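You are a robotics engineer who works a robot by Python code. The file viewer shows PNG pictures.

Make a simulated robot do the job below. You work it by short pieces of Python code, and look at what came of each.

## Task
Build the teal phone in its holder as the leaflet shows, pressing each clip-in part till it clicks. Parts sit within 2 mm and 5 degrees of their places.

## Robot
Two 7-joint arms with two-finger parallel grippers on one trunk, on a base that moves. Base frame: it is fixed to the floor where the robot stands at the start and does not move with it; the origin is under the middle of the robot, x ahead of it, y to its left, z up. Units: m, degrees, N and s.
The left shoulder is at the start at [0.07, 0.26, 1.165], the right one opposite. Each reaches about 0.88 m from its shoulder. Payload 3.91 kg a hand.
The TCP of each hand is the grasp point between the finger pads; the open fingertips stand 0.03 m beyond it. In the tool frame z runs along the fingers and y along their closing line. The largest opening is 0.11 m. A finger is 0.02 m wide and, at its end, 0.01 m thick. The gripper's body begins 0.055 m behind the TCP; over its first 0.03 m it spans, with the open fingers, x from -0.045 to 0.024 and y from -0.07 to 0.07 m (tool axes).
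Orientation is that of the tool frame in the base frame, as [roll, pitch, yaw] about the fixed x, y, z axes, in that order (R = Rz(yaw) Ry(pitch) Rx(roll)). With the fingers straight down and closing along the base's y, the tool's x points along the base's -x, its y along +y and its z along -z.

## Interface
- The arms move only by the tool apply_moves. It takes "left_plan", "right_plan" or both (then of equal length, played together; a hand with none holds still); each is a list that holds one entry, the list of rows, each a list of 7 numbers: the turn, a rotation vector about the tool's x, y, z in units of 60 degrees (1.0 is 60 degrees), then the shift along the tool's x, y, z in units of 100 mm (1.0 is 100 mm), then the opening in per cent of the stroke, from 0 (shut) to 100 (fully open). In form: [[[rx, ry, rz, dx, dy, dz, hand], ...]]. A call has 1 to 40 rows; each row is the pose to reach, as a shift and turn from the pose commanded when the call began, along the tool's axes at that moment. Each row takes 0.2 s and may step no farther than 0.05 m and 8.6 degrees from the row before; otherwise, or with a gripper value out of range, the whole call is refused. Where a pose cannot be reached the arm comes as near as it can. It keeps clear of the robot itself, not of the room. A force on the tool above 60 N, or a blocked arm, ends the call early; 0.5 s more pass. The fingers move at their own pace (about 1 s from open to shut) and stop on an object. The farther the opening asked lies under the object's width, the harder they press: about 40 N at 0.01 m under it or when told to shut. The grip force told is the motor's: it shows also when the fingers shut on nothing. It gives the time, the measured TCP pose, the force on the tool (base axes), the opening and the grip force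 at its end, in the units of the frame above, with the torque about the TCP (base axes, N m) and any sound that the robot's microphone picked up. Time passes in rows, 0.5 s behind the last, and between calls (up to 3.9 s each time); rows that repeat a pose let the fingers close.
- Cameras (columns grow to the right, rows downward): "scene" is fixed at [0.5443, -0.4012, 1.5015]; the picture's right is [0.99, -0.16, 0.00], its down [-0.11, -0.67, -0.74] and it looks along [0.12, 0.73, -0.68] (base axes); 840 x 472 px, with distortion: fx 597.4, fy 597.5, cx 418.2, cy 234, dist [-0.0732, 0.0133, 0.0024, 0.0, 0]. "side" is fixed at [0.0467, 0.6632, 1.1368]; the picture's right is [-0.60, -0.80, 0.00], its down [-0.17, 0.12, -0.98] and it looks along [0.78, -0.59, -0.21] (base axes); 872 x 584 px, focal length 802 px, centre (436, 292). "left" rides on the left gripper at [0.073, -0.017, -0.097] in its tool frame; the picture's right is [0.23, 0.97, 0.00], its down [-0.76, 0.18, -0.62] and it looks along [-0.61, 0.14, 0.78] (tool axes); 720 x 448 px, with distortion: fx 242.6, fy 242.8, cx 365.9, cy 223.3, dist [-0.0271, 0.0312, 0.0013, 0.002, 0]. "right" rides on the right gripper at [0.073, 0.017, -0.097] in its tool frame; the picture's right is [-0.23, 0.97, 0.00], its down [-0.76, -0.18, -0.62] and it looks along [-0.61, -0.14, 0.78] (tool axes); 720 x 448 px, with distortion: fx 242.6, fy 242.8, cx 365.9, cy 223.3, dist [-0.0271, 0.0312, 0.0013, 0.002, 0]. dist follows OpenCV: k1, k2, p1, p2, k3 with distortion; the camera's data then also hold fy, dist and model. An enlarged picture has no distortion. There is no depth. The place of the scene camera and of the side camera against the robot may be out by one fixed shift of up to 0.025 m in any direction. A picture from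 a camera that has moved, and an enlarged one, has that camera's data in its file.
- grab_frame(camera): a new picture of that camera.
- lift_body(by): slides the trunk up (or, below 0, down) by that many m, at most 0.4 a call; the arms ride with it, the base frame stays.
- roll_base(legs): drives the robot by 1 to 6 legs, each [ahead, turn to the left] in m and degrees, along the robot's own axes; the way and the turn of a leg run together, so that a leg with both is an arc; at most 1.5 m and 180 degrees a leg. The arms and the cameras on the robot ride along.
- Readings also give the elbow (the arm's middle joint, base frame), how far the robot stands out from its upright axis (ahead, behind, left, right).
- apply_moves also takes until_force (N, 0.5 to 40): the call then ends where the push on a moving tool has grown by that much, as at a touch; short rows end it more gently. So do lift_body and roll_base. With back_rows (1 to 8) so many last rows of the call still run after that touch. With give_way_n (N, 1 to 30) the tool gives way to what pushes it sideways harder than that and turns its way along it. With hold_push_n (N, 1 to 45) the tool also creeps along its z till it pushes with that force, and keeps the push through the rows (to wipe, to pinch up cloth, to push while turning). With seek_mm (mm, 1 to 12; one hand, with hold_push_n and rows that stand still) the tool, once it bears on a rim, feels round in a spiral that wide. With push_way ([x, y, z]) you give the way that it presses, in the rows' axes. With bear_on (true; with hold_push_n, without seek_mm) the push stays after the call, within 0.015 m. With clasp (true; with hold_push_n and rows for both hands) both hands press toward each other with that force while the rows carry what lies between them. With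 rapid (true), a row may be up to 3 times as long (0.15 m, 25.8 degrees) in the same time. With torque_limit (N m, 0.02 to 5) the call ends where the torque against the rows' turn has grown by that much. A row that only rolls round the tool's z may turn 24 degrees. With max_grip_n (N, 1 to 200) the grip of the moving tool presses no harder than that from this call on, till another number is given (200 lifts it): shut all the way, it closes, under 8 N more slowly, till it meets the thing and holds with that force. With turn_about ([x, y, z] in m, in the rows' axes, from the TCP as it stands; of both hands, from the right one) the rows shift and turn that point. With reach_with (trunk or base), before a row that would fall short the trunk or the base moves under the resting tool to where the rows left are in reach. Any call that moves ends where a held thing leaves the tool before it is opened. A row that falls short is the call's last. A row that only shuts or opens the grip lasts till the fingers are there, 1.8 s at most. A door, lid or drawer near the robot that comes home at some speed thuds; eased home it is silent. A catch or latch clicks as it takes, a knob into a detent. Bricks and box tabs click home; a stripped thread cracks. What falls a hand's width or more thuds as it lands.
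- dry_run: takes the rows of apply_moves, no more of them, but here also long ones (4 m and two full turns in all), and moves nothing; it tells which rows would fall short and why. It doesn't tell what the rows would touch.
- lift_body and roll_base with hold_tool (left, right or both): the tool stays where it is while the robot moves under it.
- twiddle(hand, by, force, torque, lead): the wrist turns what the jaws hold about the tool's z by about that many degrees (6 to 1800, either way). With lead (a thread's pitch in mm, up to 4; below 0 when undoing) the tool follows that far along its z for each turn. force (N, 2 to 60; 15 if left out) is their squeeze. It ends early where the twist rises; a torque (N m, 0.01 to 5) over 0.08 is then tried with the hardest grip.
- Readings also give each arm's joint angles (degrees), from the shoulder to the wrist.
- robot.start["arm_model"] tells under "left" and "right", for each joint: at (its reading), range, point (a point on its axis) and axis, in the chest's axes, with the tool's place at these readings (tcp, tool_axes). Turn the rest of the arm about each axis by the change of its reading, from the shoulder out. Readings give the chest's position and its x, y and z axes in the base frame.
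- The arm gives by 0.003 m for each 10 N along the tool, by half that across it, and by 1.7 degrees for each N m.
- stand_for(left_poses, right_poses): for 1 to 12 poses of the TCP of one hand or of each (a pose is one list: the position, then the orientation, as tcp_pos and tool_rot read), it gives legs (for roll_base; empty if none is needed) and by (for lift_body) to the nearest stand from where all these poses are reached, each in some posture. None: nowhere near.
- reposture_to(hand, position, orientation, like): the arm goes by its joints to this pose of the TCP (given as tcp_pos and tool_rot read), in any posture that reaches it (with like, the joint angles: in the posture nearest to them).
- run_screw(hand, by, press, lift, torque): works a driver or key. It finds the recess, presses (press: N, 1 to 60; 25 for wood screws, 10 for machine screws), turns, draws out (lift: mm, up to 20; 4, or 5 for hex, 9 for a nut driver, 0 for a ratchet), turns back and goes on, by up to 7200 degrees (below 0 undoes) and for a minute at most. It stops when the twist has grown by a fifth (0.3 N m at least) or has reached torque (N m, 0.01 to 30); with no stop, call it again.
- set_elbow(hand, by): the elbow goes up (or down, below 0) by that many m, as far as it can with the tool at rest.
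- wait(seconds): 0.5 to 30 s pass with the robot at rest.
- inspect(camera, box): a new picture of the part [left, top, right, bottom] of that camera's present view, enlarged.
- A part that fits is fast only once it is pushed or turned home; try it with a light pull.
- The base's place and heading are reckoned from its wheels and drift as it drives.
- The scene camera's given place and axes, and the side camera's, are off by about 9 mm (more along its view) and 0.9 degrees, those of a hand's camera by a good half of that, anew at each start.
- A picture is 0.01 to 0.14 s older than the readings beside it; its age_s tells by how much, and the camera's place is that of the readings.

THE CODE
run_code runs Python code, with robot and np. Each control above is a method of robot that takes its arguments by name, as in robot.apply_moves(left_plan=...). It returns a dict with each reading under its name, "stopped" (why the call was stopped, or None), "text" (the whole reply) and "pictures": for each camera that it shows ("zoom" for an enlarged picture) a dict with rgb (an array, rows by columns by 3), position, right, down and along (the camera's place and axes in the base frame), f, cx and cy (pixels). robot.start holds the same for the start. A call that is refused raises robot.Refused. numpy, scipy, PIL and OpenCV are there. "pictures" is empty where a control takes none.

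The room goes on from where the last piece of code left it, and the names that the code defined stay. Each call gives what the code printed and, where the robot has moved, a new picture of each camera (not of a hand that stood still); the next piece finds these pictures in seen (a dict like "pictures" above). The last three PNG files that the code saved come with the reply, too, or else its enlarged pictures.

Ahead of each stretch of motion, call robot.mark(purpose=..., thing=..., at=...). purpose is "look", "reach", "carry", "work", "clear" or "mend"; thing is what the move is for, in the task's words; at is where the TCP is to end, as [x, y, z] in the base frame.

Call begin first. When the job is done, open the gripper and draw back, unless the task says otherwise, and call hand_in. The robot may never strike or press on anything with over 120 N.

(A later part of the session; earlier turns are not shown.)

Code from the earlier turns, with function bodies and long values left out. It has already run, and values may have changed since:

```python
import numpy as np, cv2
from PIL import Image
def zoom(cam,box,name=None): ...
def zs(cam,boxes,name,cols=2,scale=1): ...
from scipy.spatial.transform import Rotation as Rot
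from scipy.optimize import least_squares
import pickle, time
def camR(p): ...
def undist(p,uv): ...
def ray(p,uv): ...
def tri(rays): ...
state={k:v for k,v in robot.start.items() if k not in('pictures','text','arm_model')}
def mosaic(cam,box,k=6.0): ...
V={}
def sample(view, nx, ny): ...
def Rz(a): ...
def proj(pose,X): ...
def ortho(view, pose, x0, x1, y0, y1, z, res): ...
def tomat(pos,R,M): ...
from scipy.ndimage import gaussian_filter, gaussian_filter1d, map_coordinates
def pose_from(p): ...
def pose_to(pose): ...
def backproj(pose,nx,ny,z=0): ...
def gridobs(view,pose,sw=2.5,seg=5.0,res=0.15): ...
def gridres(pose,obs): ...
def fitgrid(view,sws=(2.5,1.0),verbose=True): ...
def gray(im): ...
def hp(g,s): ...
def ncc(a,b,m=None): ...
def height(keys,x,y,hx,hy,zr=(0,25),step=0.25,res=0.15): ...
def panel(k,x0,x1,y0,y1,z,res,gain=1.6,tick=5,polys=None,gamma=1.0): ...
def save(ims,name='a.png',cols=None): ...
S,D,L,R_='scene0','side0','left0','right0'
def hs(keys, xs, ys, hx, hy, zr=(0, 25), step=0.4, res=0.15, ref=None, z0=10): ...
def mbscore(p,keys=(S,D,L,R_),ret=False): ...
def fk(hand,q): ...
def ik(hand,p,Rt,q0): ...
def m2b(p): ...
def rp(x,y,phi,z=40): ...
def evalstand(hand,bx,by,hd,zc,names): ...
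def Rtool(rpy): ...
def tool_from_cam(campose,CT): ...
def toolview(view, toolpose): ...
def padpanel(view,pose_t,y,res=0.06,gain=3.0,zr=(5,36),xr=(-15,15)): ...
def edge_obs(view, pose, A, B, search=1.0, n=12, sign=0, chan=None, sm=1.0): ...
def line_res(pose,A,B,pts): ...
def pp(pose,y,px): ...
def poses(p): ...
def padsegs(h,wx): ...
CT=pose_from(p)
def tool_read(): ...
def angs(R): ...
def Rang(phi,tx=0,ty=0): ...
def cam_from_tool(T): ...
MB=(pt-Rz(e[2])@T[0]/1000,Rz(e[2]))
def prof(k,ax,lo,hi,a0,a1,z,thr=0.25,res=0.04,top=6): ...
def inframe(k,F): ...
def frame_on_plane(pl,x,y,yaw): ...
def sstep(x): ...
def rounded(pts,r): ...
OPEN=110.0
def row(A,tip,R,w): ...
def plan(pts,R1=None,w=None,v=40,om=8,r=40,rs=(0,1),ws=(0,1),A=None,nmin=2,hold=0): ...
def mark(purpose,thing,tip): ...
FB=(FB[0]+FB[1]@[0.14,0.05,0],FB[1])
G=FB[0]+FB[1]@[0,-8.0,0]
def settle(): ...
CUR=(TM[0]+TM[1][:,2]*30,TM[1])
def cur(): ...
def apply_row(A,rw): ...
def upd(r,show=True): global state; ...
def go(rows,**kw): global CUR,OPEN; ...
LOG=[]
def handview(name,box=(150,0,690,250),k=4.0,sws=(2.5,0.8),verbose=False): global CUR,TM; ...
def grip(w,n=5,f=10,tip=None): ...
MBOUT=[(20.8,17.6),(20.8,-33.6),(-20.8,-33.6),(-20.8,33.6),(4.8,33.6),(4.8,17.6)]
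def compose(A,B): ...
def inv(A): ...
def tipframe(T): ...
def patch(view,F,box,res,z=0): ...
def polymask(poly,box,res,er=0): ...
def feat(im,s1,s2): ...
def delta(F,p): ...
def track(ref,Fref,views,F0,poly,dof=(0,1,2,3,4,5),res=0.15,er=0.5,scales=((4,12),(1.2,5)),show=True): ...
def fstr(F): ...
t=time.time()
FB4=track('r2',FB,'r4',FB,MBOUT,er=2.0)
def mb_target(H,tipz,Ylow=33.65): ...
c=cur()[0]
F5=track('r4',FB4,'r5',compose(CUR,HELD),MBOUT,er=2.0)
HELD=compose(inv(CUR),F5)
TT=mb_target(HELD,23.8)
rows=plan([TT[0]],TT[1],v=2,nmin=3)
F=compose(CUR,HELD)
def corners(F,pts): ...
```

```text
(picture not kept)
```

```python
r=upd(robot.wait(seconds=1.5)); print(r['right_joint angles'],r['chest position'],r['chest axes'])
v=handview('r7')
```

```text
t 13.5 read tip [15.  -8.7 23.6] w 0.0407 grip 10.4 F [0.3, 0.7, -0.4] M [-0.03, -0.04, -0.03] | stopped: None | ['right_mean force: [-0.12, 0.01, 0.0]']
[101.6, 25.2, -118.3, 102.3, -64.7, 4.8, -96.6] [0.1782, 0.0518, 1.1664] [[0.849, 0.5284, -0.0002], [-0.5284, 0.849, -0.0001], [0.0001, 0.0002, 1.0]]
r7 n 120 mad 0.017 TIP [15.58 -8.58 23.12] ang [-89.95   0.3   -0.61]  minus expected [ 0.13 -0.09 -0.09] [ 0.01  0.01 -0.01]
at 14 s; pictures: scene, side, a.png
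```

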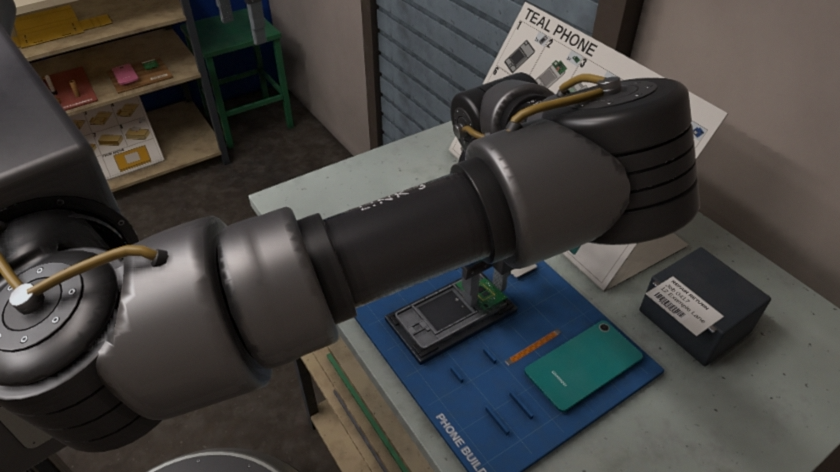

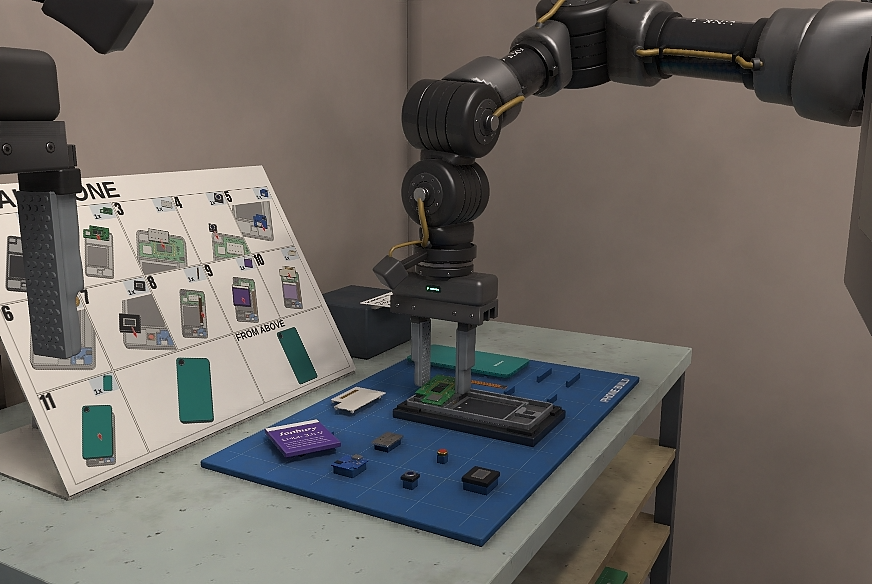

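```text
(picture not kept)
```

```python
def mb_target(H,tipz,Ylow=33.65,keep=True):
    e=Rot.from_matrix(compose(CUR,H)[1]).as_euler('xyz',degrees=True)
    R=Rot.from_euler('xyz',[e[0],e[1],0],degrees=True).as_matrix()
    F=(np.array([14.9,Ylow-(R@[0,33.6,-1.2])[1],0]),R)
    T=compose(F,inv(H)); T[0][2]=tipz; return T
TT=mb_target(HELD,22.7); print(TT[0],angs(TT[1]))
rows=plan([TT[0]],TT[1],v=2,nmin=2)
r=go(rows); robot.wait(seconds=1.0)
v=handview('r8')
F=compose(CUR,HELD); print(fstr(F))
print(corners(F,[(-20.8,33.6,-1.2),(4.8,33.6,-1.2),(20.8,17.6,-1.2),(-20.8,-33.6,-1.2)]))
```

```text
[14.89597059 -7.73068042 22.7       ] [-89.75382578   0.30385692  -0.60655926]
t 14.2 read tip [14.9 -9.9 22.6] w 0.0407 grip 9.9 F [0.6, -0.6, 0.0] M [0.0, 0.03, -0.01] | stopped: None | []
r8 n 110 mad 0.024 TIP [14.17 -8.67 22.88] ang [-89.47   0.3   -0.62]  minus expected [-0.73 -0.94  0.18] [ 0.28 -0.   -0.01]
pos [14.13 -0.46 24.34] roll/pitch/yaw [-7.33  0.13  0.28]
[[ -6.84  32.61  18.91]
 [ 18.75  32.74  18.85]
 [ 34.84  16.95  20.86]
 [ -6.49 -34.04  27.49]]
at 15 s; pictures: scene, side, a.png
```

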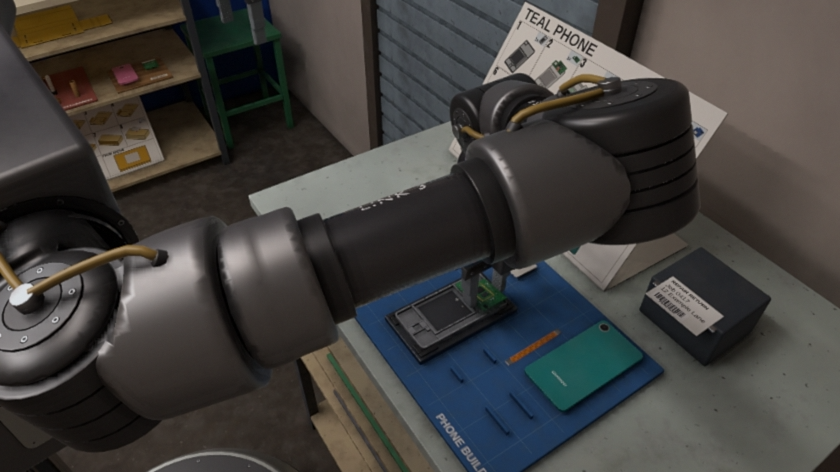

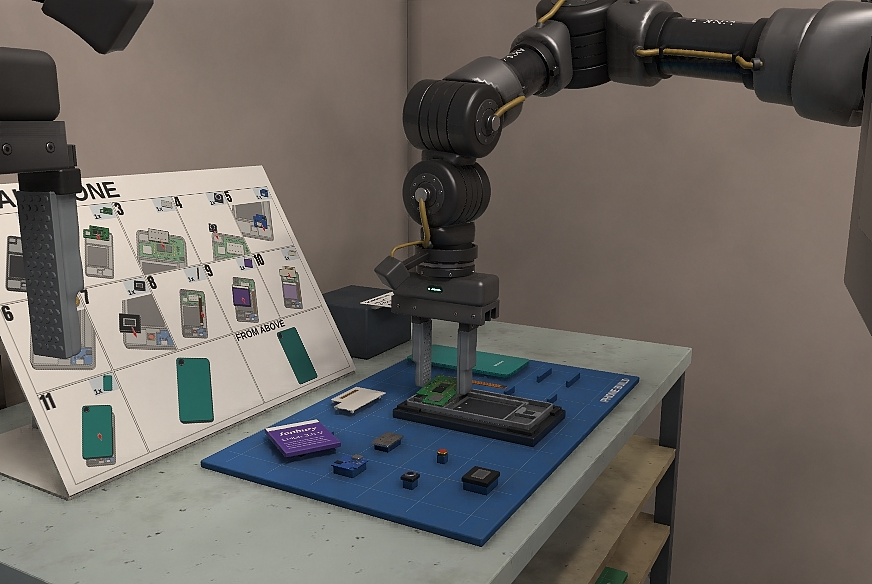

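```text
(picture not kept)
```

```python
def jac_mat(q):
    C=np.array(state['chest axes']).T; Rm=MB[1].T@C
    p0,R0,_=fk('right',q); t0=p0+R0[:,2]*0.03; J=[]
    for i in range(7):
        d=np.array(q,float); d[i]+=0.01; p,R,_=fk('right',d)
        J.append(np.r_[Rm@(p+R[:,2]*0.03-t0)*1000,Rm@np.degrees(Rot.from_matrix(R@R0.T).as_rotvec())]/0.01)
    return np.array(J).T
q=state['right_joint angles']; print(q, state['chest position'],state['robot x, y, heading']); J=jac_mat(q); print(np.round(J,2))
def diff(A,B): return np.r_[B[0]-A[0],np.degrees(Rot.from_matrix(B[1]@A[1].T).as_rotvec())]
_,_,Vt=np.linalg.svd(J); print('null',np.round(Vt[-1],2))
for i in range(1,len(LOG)):
    cmd=diff(LOG[i-1][2],LOG[i][1]); act=diff(LOG[i-1][2],LOG[i][2])
    print(LOG[i][0],'cmd',np.round(cmd,2),'act',np.round(act,2)); print('    dq cmd',np.round(np.linalg.pinv(J)@cmd,2),'dq act',np.round(np.linalg.pinv(J)@act,2))
```

```text
[101.6, 25.2, -118.3, 102.7, -64.7, 4.7, -96.8] [0.1782, 0.0518, 1.1664] [0.1744, 0.0511, 32.0]
[[ 5.79  1.84  1.41 -6.17  0.57 -3.82  0.  ]
 [ 0.78 -6.31  6.85  0.89  5.15  0.42 -0.  ]
 [ 7.83  0.2   4.23 -0.67  0.04 -0.04  0.  ]
 [ 0.13  0.2   0.94 -0.04  0.99  0.11  0.01]
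 [-0.99  0.03 -0.3   0.43 -0.11  0.99  0.01]
 [-0.   -0.98  0.18  0.9   0.09  0.01 -1.  ]]
null [ 0.36 -0.17 -0.65  0.07  0.58  0.2   0.17]
r5 cmd [ 68.29 120.17  21.57   0.14  -0.64  -7.07] act [ 69.28 120.84  22.11  -0.24  -0.75  -7.22]
    dq cmd [ -0.98 -18.71   4.29 -22.84  -1.99   9.78   5.44] dq act [ -0.9  -19.13   4.24 -23.11  -2.28   9.83   5.71]
r6 cmd [-0.99 -0.63 -2.74  0.39 -0.    0.17] act [-0.44 -1.41 -3.34  0.68  0.16 -0.04]
    dq cmd [-0.32  0.4  -0.04  0.26  0.45 -0.4  -0.29] dq act [-0.43  0.69 -0.02  0.08  0.66 -0.25 -0.5 ]
r7 cmd [0. 0. 0. 0. 0. 0.] act [ 0.13 -0.09 -0.09  0.01 -0.01  0.01]
    dq cmd [0. 0. 0. 0. 0. 0. 0.] dq act [-0.01  0.02 -0.01 -0.01  0.02 -0.02 -0.04]
r8 cmd [-0.69  0.85 -0.42 -0.    0.    0.19] act [-1.42 -0.09 -0.23 -0.   -0.01  0.48]
    dq cmd [-0.05 -0.1   0.01  0.09  0.03 -0.08 -0.01] dq act [ 0.01  0.06 -0.03  0.35  0.04 -0.16 -0.22]
at 15 s; pictures: none, as the robot has not moved
```

```python
def report():
    F=compose(CUR,HELD); print(fstr(F))
    print(corners(F,[(-20.8,33.6,-1.2),(4.8,33.6,-1.2),(20.8,17.6,-1.2),(-20.8,-33.6,-1.2)]).tolist())
    print(state['right_joint angles'],state['chest position'],state['robot x, y, heading'])
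    i=len(LOG)-1; J=jac_mat(state['right_joint angles'])
    cmd=diff(LOG[i-1][2],LOG[i][1]); act=diff(LOG[i-1][2],LOG[i][2])
    print('cmd',np.round(cmd,2),'act',np.round(act,2)); print('dq cmd',np.round(np.linalg.pinv(J)@cmd,2),'dq act',np.round(np.linalg.pinv(J)@act,2))
TT=mb_target(HELD,22.7); print(TT[0],angs(TT[1]))
rows=plan([TT[0]],TT[1],v=2,nmin=3,hold=3)
r=go(rows)
v=handview('r9'); report()
```

```text
[14.89630246 -7.73037203 22.7       ] [-89.75376789   0.29946087  -0.6195438 ]
t 16.5 read tip [13.6 -8.1 22.1] w 0.0407 grip 10.1 F [1.4, 0.0, 0.8] M [0.0, -0.01, 0.0] | stopped: None | ['right_mean force: [0.14, -0.03, -0.41]']
r9 n 114 mad 0.021 TIP [14.42 -6.79 22.73] ang [-89.96   0.26  -0.59]  minus expected [-0.48  0.94  0.03] [-0.21 -0.04  0.03]
pos [14.45  1.42 24.18] roll/pitch/yaw [-7.37  0.16 -0.21]
[[-6.24, 34.66, 18.74], [19.36, 34.57, 18.67], [35.31, 18.64, 20.67], [-6.46, -31.98, 27.36]]
[101.5, 25.0, -118.2, 102.4, -64.8, 4.7, -96.3] [0.1782, 0.0518, 1.1664] [0.1744, 0.0511, 32.0]
cmd [ 0.73  0.94 -0.18  0.    0.   -0.28] act [ 0.25  1.87 -0.16 -0.04  0.03 -0.49]
dq cmd [-0.06 -0.16  0.04 -0.25 -0.02  0.06  0.21] dq act [-0.08 -0.3   0.1  -0.24 -0.08  0.08  0.57]
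at 17 s; pictures: scene, side, a.png
```

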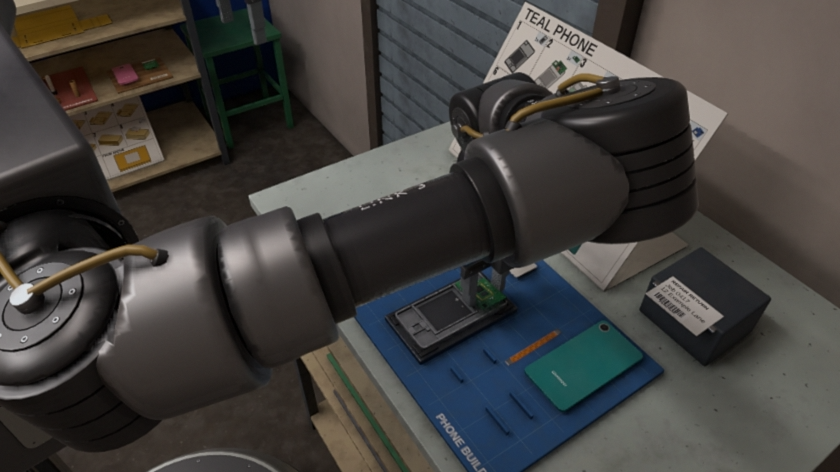

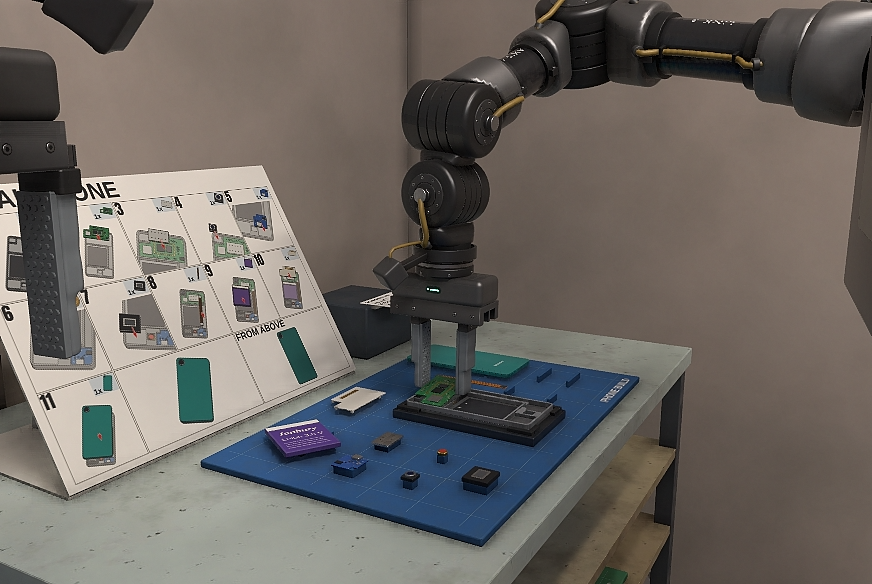

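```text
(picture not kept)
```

```python
TT=mb_target(HELD,22.7,Ylow=33.6); print(TT[0],angs(TT[1]))
rows=plan([TT[0]],TT[1],v=2,nmin=2,hold=6)
r=go(rows)
v=handview('r10'); report()
```

```text
[14.89555408 -7.77780815 22.7       ] [-89.75328835   0.26304712  -0.58952599]
t 18.4 read tip [15.6 -7.9 23.3] w 0.0407 grip 10.1 F [-0.4, -0.3, -0.8] M [-0.01, -0.03, 0.0] | stopped: None | ['right_mean force: [0.16, 0.07, -0.23]']
r10 n 105 mad 0.020 TIP [15.48 -7.16 23.27] ang [-89.46   0.27  -0.59]  minus expected [0.58 0.62 0.57] [ 0.3  0.  -0. ]
pos [15.44  1.05 24.72] roll/pitch/yaw [-7.37  0.16  0.3 ]
[[-5.55, 34.11, 19.28], [20.05, 34.24, 19.21], [36.14, 18.46, 21.22], [-5.18, -32.53, 27.9]]
[101.5, 24.9, -118.2, 102.2, -64.8, 4.9, -97.0] [0.1782, 0.0518, 1.1664] [0.1744, 0.0511, 32.0]
cmd [ 0.48 -0.99 -0.03 -0.    0.    0.21] act [ 1.06 -0.37  0.54  0.   -0.    0.5 ]
dq cmd [ 0.03  0.11 -0.07 -0.05  0.04  0.03 -0.37] dq act [ 0.09  0.   -0.07 -0.2   0.04  0.16 -0.69]
at 18 s; pictures: scene, side, a.png
```

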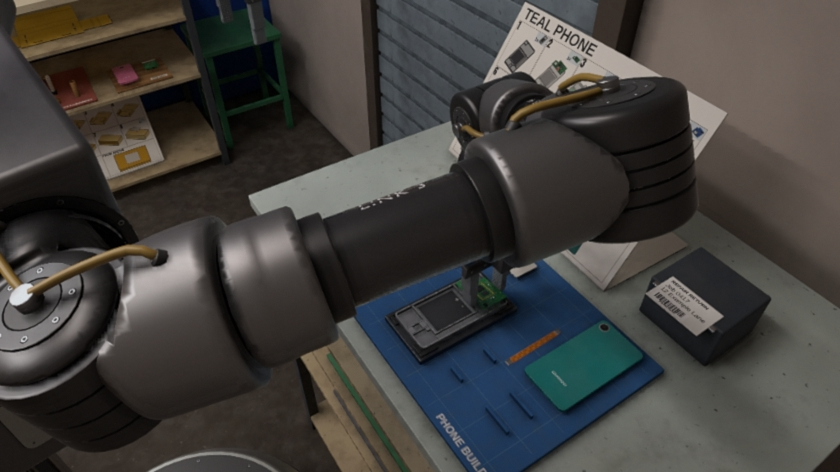

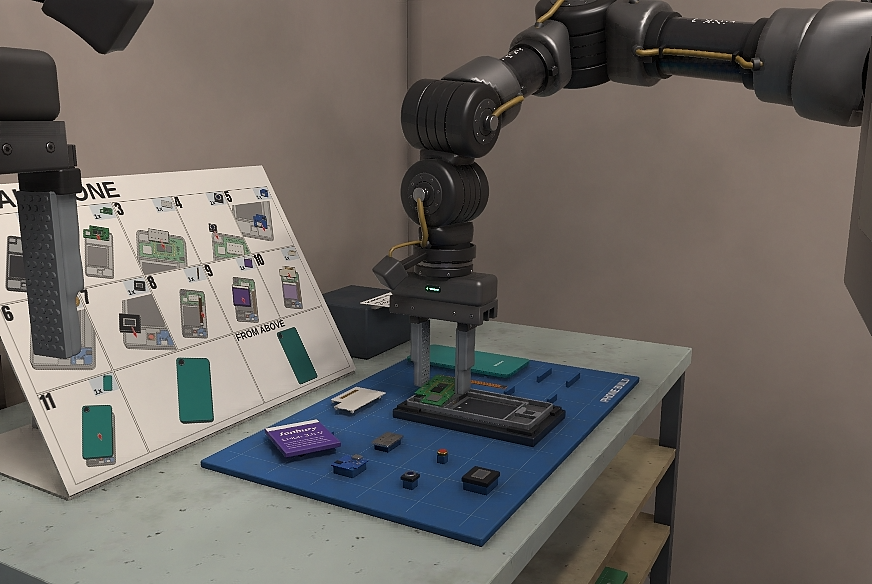

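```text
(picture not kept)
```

```python
c=None
for i,(n,e,a) in enumerate(LOG):
    if c is None: c=a
    else: c=compose(c,compose(inv(LOG[i-1][2]),e))
    out=[]
    for X in (c,a):
        p=m2b(X[0]-X[1][:,2]*30)*1000; R=MB[1]@X[1]
        out.append((np.round(p,2),np.round(Rot.from_matrix(R).as_euler('xyz',degrees=True)%360,2)))
    print(n,'cmd',*out[0],'act',*out[1],'err',np.round(out[1][0]-out[0][0],2),np.round(out[1][1]-out[0][1],2))
print(r['text'])
```

```text
r4 cmd [713.2   18.02 842.61] [179.98   0.1  121.56] act [713.2   18.02 842.61] [179.98   0.1  121.56] err [0. 0. 0.] [0. 0. 0.]
r5 cmd [725.81 155.45 864.18] [179.33   0.   114.49] act [726.31 156.64 864.72] [179.25   0.39 114.34] err [0.5  1.19 0.54] [-0.08  0.39 -0.15]
r6 cmd [725.24 154.29 861.44] [179.33 359.61 114.66] act [726.72 154.88 861.38] [179.41 359.71 114.3 ] err [ 1.48  0.59 -0.06] [ 0.08  0.1  -0.36]
r7 cmd [725.24 154.29 861.44] [179.33 359.61 114.66] act [726.87 154.84 861.3 ] [179.39 359.7  114.31] err [ 1.63  0.55 -0.14] [ 0.06  0.09 -0.35]
r8 cmd [724.27 154.78 861.02] [179.33 359.61 114.85] act [725.61 154.18 861.06] [179.38 359.7  114.79] err [ 1.34 -0.6   0.04] [ 0.05  0.09 -0.06]
r9 cmd [724.54 155.93 860.84] [179.33 359.61 114.57] act [725.07 156.01 860.91] [179.41 359.74 114.3 ] err [0.53 0.08 0.07] [ 0.08  0.13 -0.27]
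r10 cmd [725.39 155.23 860.81] [179.33 359.61 114.77] act [726.19 156.11 861.45] [179.41 359.74 114.8 ] err [0.8  0.88 0.64] [0.08 0.13 0.03]
t: 18.4
left_tcp_pos: [0.3981, 0.6525, 1.0531]
left_tool_rot: [180.0, 0.0, -148.2]
left_ft_force: [0.3, 0.1, -0.1]
left_mean force: [0.09, -0.22, -0.08]
left_moment: [0.03, 0.0, -0.02]
left_gripper_width: 0.1099
left_grasp_force: 0.1
left_joint angles: [128.2, 47.1, -121.4, 101.0, -83.6, 24.1, 138.1]
left_elbow: [0.1578, 0.647, 1.324]
right_tcp_pos: [0.7266, 0.1554, 0.8615]
right_tool_rot: [179.4, -0.4, 114.9]
right_ft_force: [-0.4, -0.3, -0.8]
right_mean force: [0.16, 0.07, -0.23]
right_moment: [-0.01, -0.03, 0.0]
right_gripper_width: 0.0407
right_grasp_force: 10.1
right_joint angles: [101.5, 24.9, -118.2, 102.2, -64.8, 4.9, -97.0]
right_elbow: [0.7446, -0.0614, 1.2197]
right joints allow a turn about the tool's z of: [270.0, -80.0]
trunk travel left (down, up): [-0.675, 0.265]
robot x, y, heading: [0.1744, 0.0511, 32.0]
stands out: [0.578, 0.284, 0.601, 0.47]
chest position: [0.1782, 0.0518, 1.1664]
chest axes: [[0.849, 0.5284, -0.0002], [-0.5284, 0.849, -0.0001], [0.0001, 0.0002, 1.0]]
at 18 s; pictures: none, as the robot has not moved
```

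```python
c=cur()[0]
tgt=c+np.array([-0.45,-0.5,0]); tgt[2]=19.5
rows=plan([[tgt[0],tgt[1],c[2]-1.0],tgt],v=2,r=0.5,nmin=3)
mark('carry','main board',tgt)
r=go(rows); print(len(rows))
v=handview('r11')
F11=track('r4',FB4,'r11',compose(CUR,HELD),MBOUT,er=2.0); HELD=compose(inv(CUR),F11); report()
save([panel('r11',-15,45,-45,45,17.2,0.1,gain=1.6,tick=2)])
```

```text
t 19.4 read tip [15.  -8.7 19.4] w 0.0407 grip 10.5 F [-0.1, -0.3, -0.3] M [-0.01, 0.02, -0.03] | stopped: None | []
4
r11 n 100 mad 0.022 TIP [15.23 -8.07 19.2 ] ang [-89.46   0.29  -0.59]  minus expected [ 0.2  -0.41 -0.3 ] [-0.    0.03 -0.  ]
track d [ 0.    0.01  0.03  0.02 -0.03  0.  ] ncc 0.97 -> pos [15.19  0.16 20.68] roll/pitch/yaw [-7.32  0.13  0.3 ]
pos [15.19  0.16 20.68] roll/pitch/yaw [-7.32  0.13  0.3 ]
[[-5.8, 33.22, 15.26], [19.8, 33.35, 15.2], [35.89, 17.57, 17.2], [-5.43, -33.43, 23.82]]
[101.1, 25.0, -118.4, 102.1, -64.5, 4.5, -97.2] [0.1783, 0.0518, 1.1664] [0.1744, 0.0511, 32.0]
cmd [-0.45 -0.5  -3.77  0.    0.    0.  ] act [-0.25 -0.91 -4.07  0.03 -0.   -0.  ]
dq cmd [-0.4   0.02 -0.16 -0.08  0.25 -0.39 -0.1 ] dq act [-0.43  0.08 -0.19 -0.1   0.29 -0.41 -0.18]
at 19 s; pictures: scene, right, side, a.png
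```

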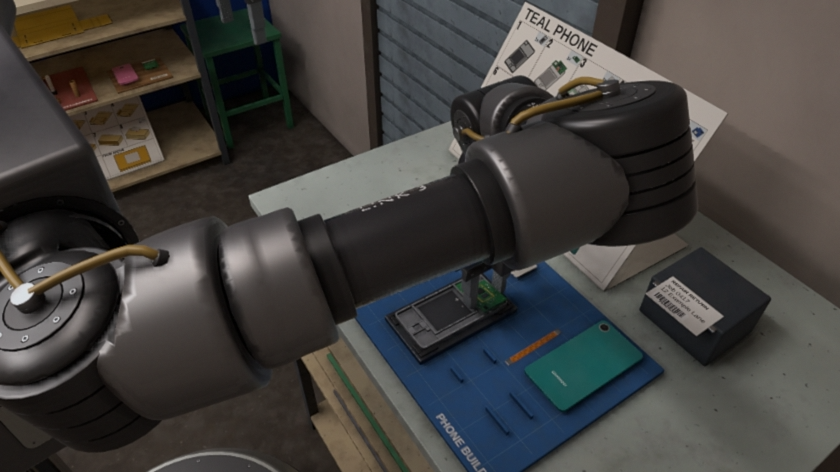

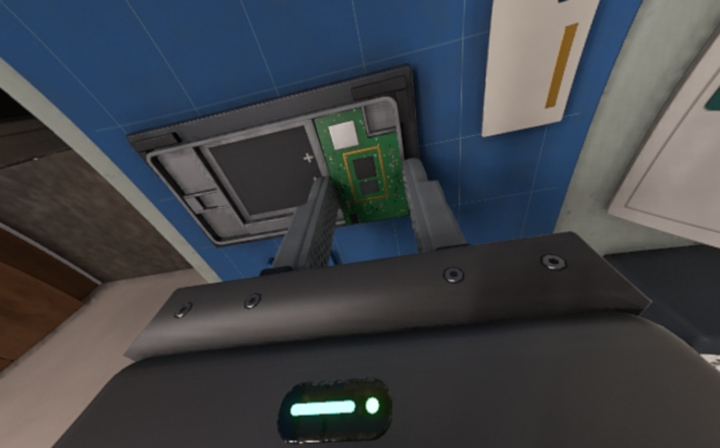

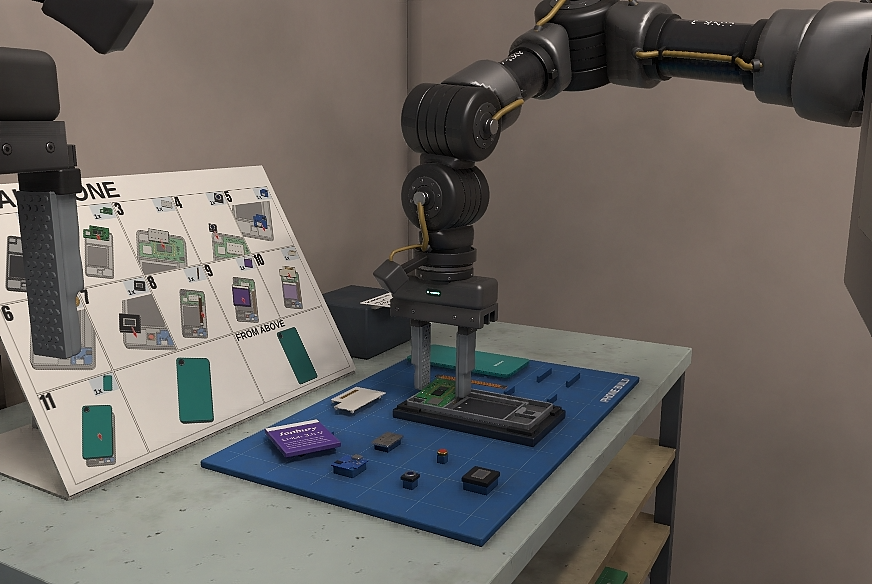

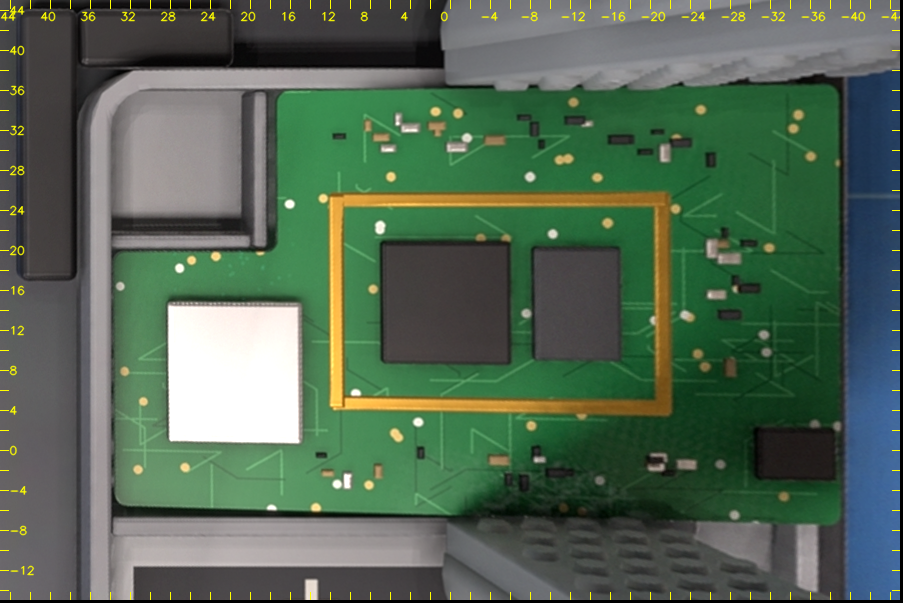

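```python
def release(w,n=2):
    A=cur(); return go([row(A,A[0],A[1],OPEN+(w-OPEN)*min(1,(i+1)/1)) for i in range(n)])
mark('clear','main board',cur()[0])
r=release(47)
v=handview('r12')
F12=track('r4',FB4,'r12',(np.array([14.95,0.1,14.4]),np.eye(3)),[(18,17.6),(18,-20),(-14,-20),(-14,29),(4.8,29),(4.8,17.6)],er=1.0)
save([panel('r12',-15,45,-45,45,14.4,0.1,gain=1.6,tick=2),zoom('side',[395,365,485,425])['rgb']])
```

```text
t 20.2 read tip [15.  -8.6 19.2] w 0.0468 grip 0.0 F [0.2, 0.7, -0.3] M [-0.01, 0.01, -0.01] | stopped: None | ['right_mean force: [-0.05, -0.34, -0.1]']
r12 n 95 mad 0.022 TIP [15.36 -7.96 19.03] ang [-89.46   0.27  -0.57]  minus expected [ 0.14  0.11 -0.16] [ 0.   -0.02  0.02]
track d [-0.18 -0.33 -0.31 -0.06  0.35  0.07] ncc 0.95 -> pos [14.77 -0.23 14.09] roll/pitch/yaw [-0.06  0.35  0.07]
at 20 s; pictures: scene, right, side, a.png
```

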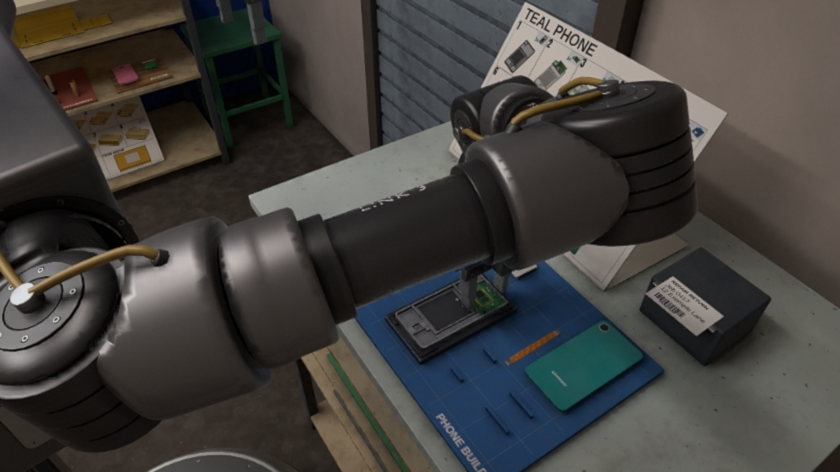

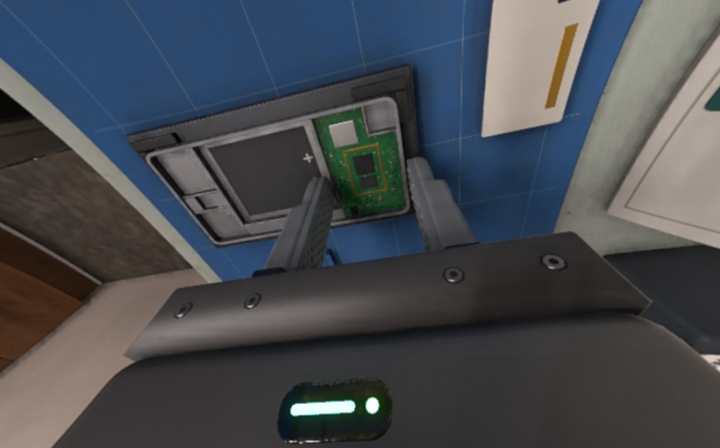

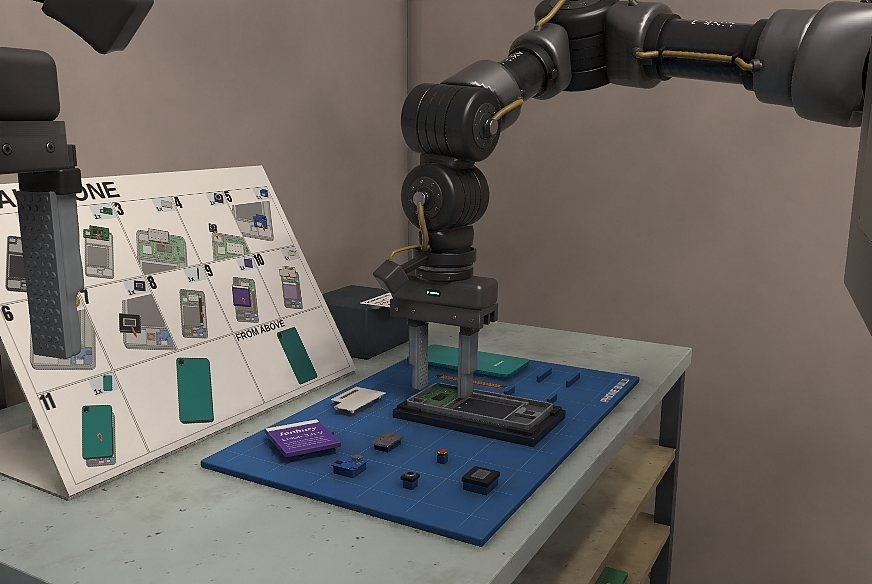

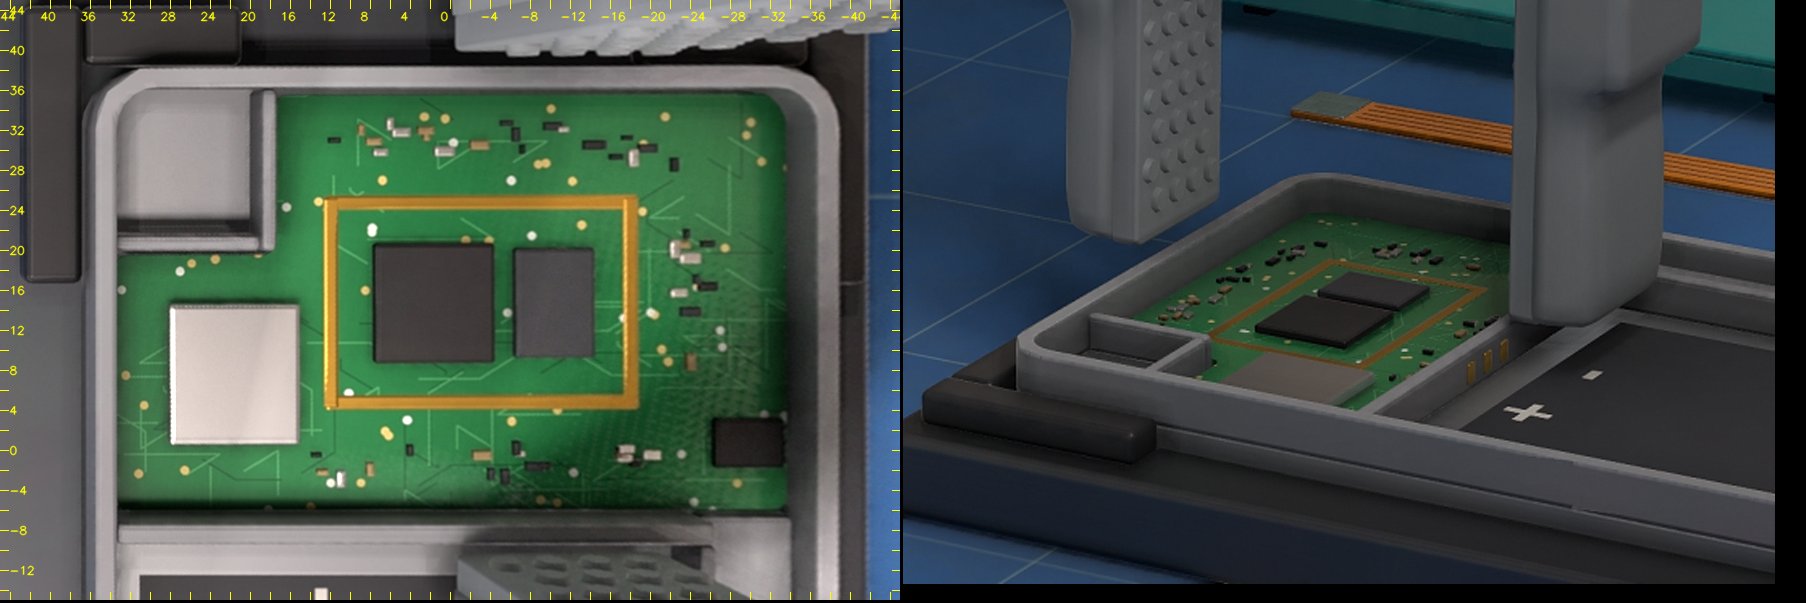

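```python
def press(zc,F=12,step=1.0,extra=2.0,xy=None,back=0,A=None,R=None):
    A=cur(); p=A[0].copy()
    if xy is not None: p[:2]=xy
    zend=zc-F*0.3-extra
    zs_=[A[0][2]]
    while zs_[-1]>zend+1e-6:
        zs_.append(max(zend,zs_[-1]-(step if zs_[-1]<zc+2.5 else min(4,zs_[-1]-zc-1.5))))
    rows=[]
    for i,z in enumerate(zs_[1:]):
        q=A[0]+(p-A[0])*min(1,(A[0][2]-z)/max(0.5,A[0][2]-zc-1.0)); q[2]=z
        rows.append(row(A,q,A[1],OPEN))
    return go(rows,until_force=F)
c=cur()[0]
mark('work','main board',[14.8,-2.5,15])
rows=plan([[c[0],c[1],23],[14.8,-2.5,23],[14.8,-2.5,20.5]],Rang(-90),w=0,v=3,r=3,ws=(0.1,0.9),nmin=6)
r=go(rows); print(len(rows))
r=press(15.1,12)
v=handview('r13')
```

```text
t 21.9 read tip [16.1 -4.8 19.4] w 0.0286 grip 0.6 F [-0.3, -0.7, -0.6] M [-0.01, -0.01, -0.02] | stopped: None | []
6
t 24.7 read tip [15.4 -4.2 14.3] w 0.0 grip 8.8 F [0.6, -0.8, 0.9] M [0.01, 0.01, 0.01] | stopped: stopped in row 9 (right hand): the force on the tool changed by as much as was asked; the commanded pose now lies on the row's line, as far along as the tool got | ["stopped in row 9 (right hand): the force on the tool changed by as much as was asked; the commanded pose now lies on the row's line, as far along as the tool got"]
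r13 n 106 mad 0.013 TIP [15.33 -3.6  15.25] ang [-89.95  -0.12  -0.27]  minus expected [-0.05  0.63  0.94] [ 0.01 -0.02 -0.07]
at 25 s; pictures: scene, right, side, a.png
```

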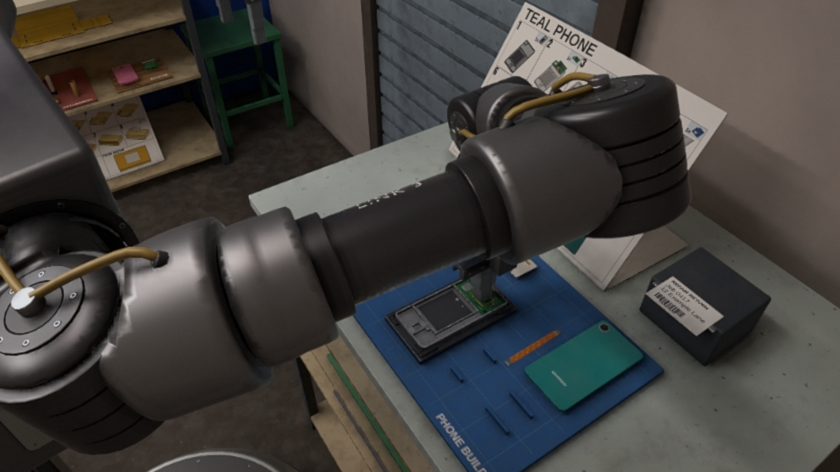

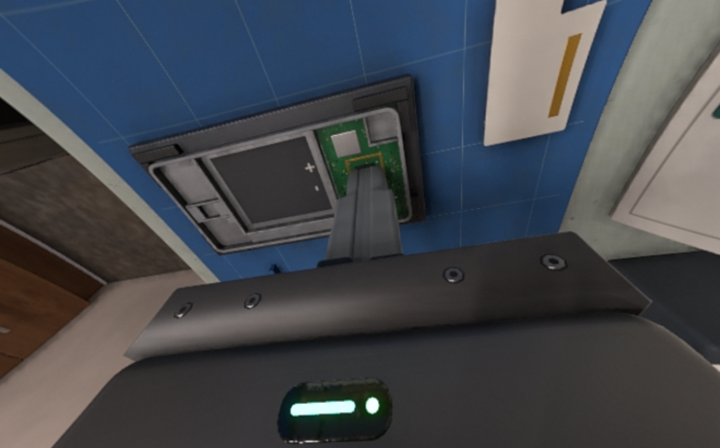

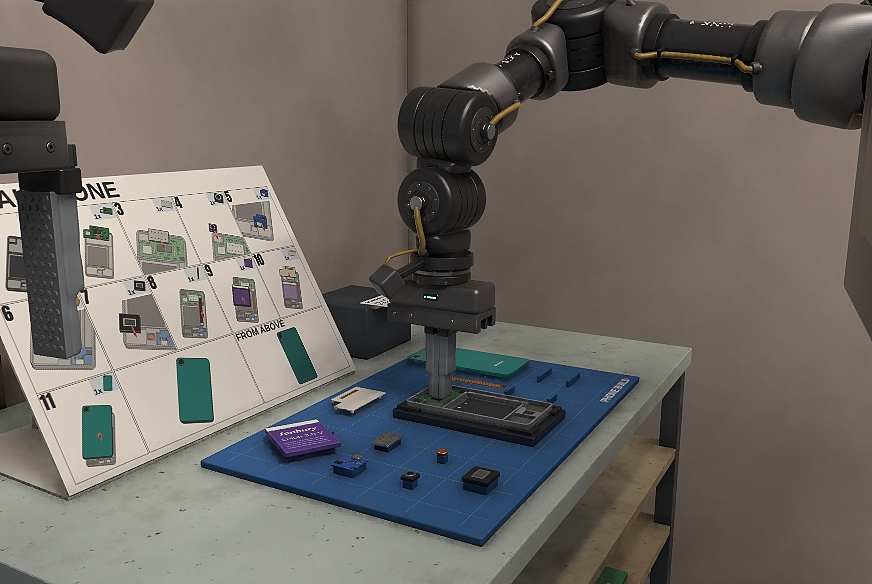

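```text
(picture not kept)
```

```python
print([k for k in r if not k.startswith(('left','right'))])
r=press(15.1,24,step=1.5,extra=3)
print([k for k in r if not k.startswith(('left','right'))])
v=handview('r14')
F14=track('r12',F12,'r14',F12,[(4,32),(4,13),(-18,13),(-18,32)],dof=(0,1,2),er=0.3)
```

```text
['stopped', 'text', 't', 'trunk travel left (down, up)', 'robot x, y, heading', 'stands out', 'chest position', 'chest axes', 'stopped in row 9 (right hand)', 'pictures']
t 27.0 read tip [15.7 -3.4 15. ] w 0.0 grip 9.1 F [-0.4, 0.8, 2.6] M [0.05, 0.03, -0.03] | stopped: stopped in row 7 (right hand): the force on the tool changed by as much as was asked; the commanded pose now lies on the row's line, as far along as the tool got | ["stopped in row 7 (right hand): the force on the tool changed by as much as was asked; the commanded pose now lies on the row's line, as far along as the tool got"]
['stopped', 'text', 't', 'trunk travel left (down, up)', 'robot x, y, heading', 'stands out', 'chest position', 'chest axes', 'stopped in row 7 (right hand)', 'pictures']
r14 n 100 mad 0.011 TIP [16.4  -2.73 15.21] ang [-89.96  -0.06  -0.32]  minus expected [0.69 0.63 0.19] [ 0.   -0.16  0.08]
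track d [0.71 0.58 0.38 0.   0.   0.  ] ncc 0.99 -> pos [15.48  0.35 14.47] roll/pitch/yaw [-0.06  0.35  0.07]
at 27 s; pictures: scene, side, a.png
```

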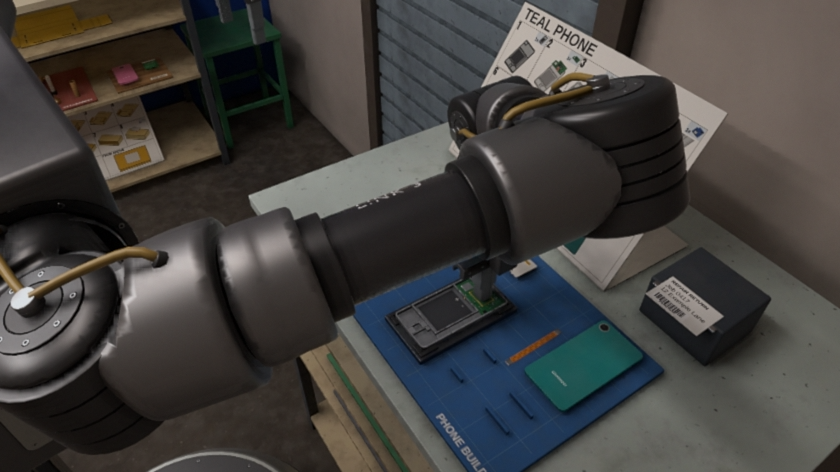

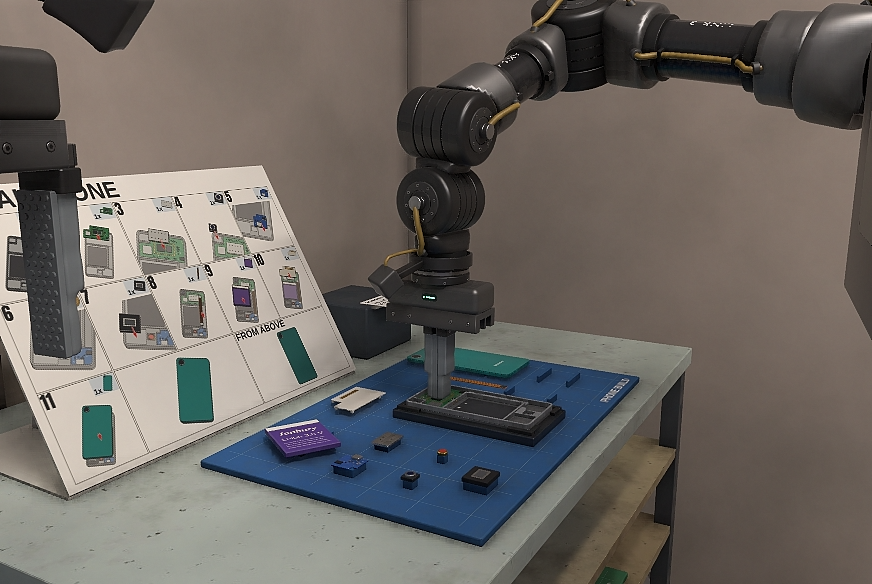

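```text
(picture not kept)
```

```python
def sideview(name,box=(385,355,575,450)):
    v=mosaic('side',box); v['pose']=V[D]['pose']; V[name]=v; return v
def sceneview(name,box=(385,265,520,362)):
    v=mosaic('scene',box); v['pose']=V[S]['pose']; V[name]=v; return v
sideview('s14'); sceneview('c14')
FR0=(np.array([0,0,18.5]),np.eye(3))
FRPOLY=[(-60,37),(-60,-37),(-109,-37),(-109,37)]
print('frame by side camera'); Ff=track(D,FR0,'s14',FR0,[(-40,37),(-40,-37),(-109,-37),(-109,37)],dof=(0,1,5),res=0.25,er=0)
for nm,args in dict(top=(0,34,40,22,28,18.5),bot=(0,-110,-103,10,25,18.5),leftw=(1,32,38,0,15,18.5),leftw2=(1,32,38,-95,-80,18.5),rightw2=(1,-38,-32,-95,-80,18.5)).items():
    print(nm,' | '.join(k+': '+prof(k,*args,top=3) for k in ('r12','r14',S,'c14')))
F14=track('r12',F12,'r14',(np.array([15.4,0.2,14.1]),np.eye(3)),[(4,32),(4,13),(-18,13),(-18,32)],dof=(0,1,5),er=0.3)
save([panel('r14',-15,45,-45,45,14.1,0.1,gain=1.6,tick=2),panel('s14',-15,45,-45,45,14.1,0.1,gain=1.6,tick=2)])
```

```text
frame by side camera
track d [0.4  0.3  0.   0.   0.   0.12] ncc 0.98 -> pos [ 0.4  0.3 18.5] roll/pitch/yaw [0.   0.   0.12]
top r12: 35.84- 36.16+ 38.20- | r14: 36.48+ 38.48- | scene0: 36.08+ 38.16- | c14: 36.12- 36.68- 37.24-
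bot r12: -107.88+ -105.92- | r14: -107.72+ -105.72- | scene0: -109.60+ -107.92+ -106.08- | c14: -107.60+ -105.88-
leftw r12: 34.24+ 36.24- 37.20- | r14: 34.60+ 36.64- 37.80- | scene0: 34.16+ 36.24- | c14: 32.12+ 34.48+ 36.52-
leftw2 r12: 34.56+ 36.24- 37.64- | r14: 34.80+ 36.48- 37.32- | scene0: 34.16+ 36.24- | c14: 34.36+ 36.40-
rightw2 r12: -35.84+ -33.72- | r14: -35.68+ -34.16+ -33.56- | scene0: -35.88+ -33.84- | c14: -35.76+ -33.72-
track d [-0.02  0.02  0.    0.    0.   -0.02] ncc 0.99 -> pos [15.38  0.22 14.1 ] roll/pitch/yaw [ 0.    0.   -0.02]
at 27 s; pictures: a.png
```

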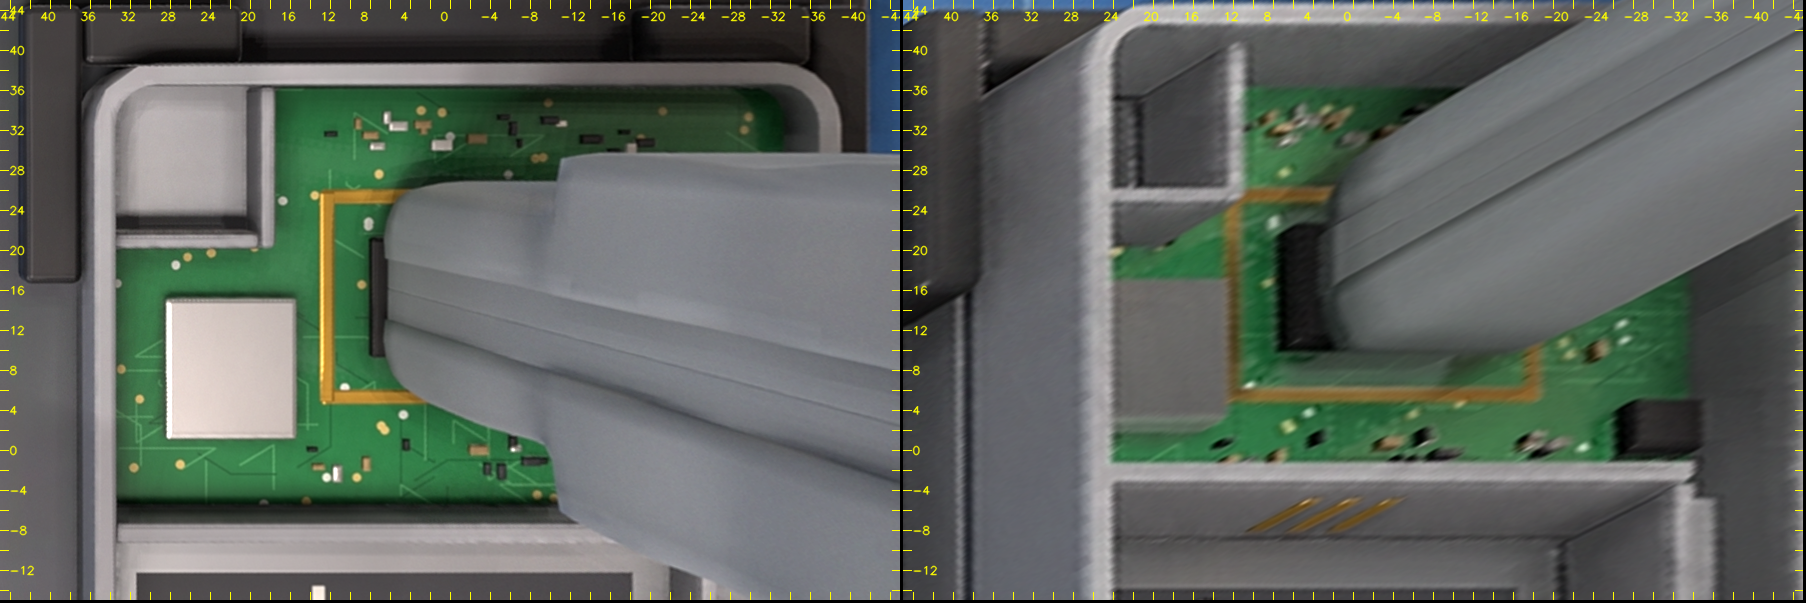

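```python
def travel(tip,R,w,h=40,v=32,r=22,rs=(0.12,0.88),ws=(0.1,0.7),**kw):
    c=cur()[0]; tip=np.array(tip,float)
    rows=plan([[c[0],c[1],h],[tip[0],tip[1],h],tip],R,w=w,v=v,r=r,rs=rs,ws=ws)
    print('rows',len(rows)); return go(rows,**kw)
SH0=(np.array([10.15,115.1,8.83]),np.eye(3)); SHOUT=[(10,15),(10,-15),(-10,-15),(-10,15)]
mark('reach','shield',[4.6,115.1,6.5])
r=travel([4.6,115.1,10.5],Rang(-180),39,h=45,max_grip_n=200)
v=handview('r15',box=(100,0,640,250))
save([panel(inframe('r15',SH0),-20,20,-28,28,0,0.1,gain=1.6,tick=2,polys=[SHOUT]),zoom('side',[345,405,435,465])['rgb']])
```

```text
rows 15
t 30.7 read tip [  4.2 115.2   6. ] w 0.038 grip 0.0 F [-0.3, 0.4, 0.2] M [0.03, 0.03, -0.01] | stopped: None | []
r15 n 133 mad 0.044 TIP [  3.68 114.6    7.72] ang [179.95   0.37  -0.18]  minus expected [-0.92 -0.5  -2.78] [-0.05  0.37 -0.18]
at 31 s; pictures: scene, right, side, a.png
```

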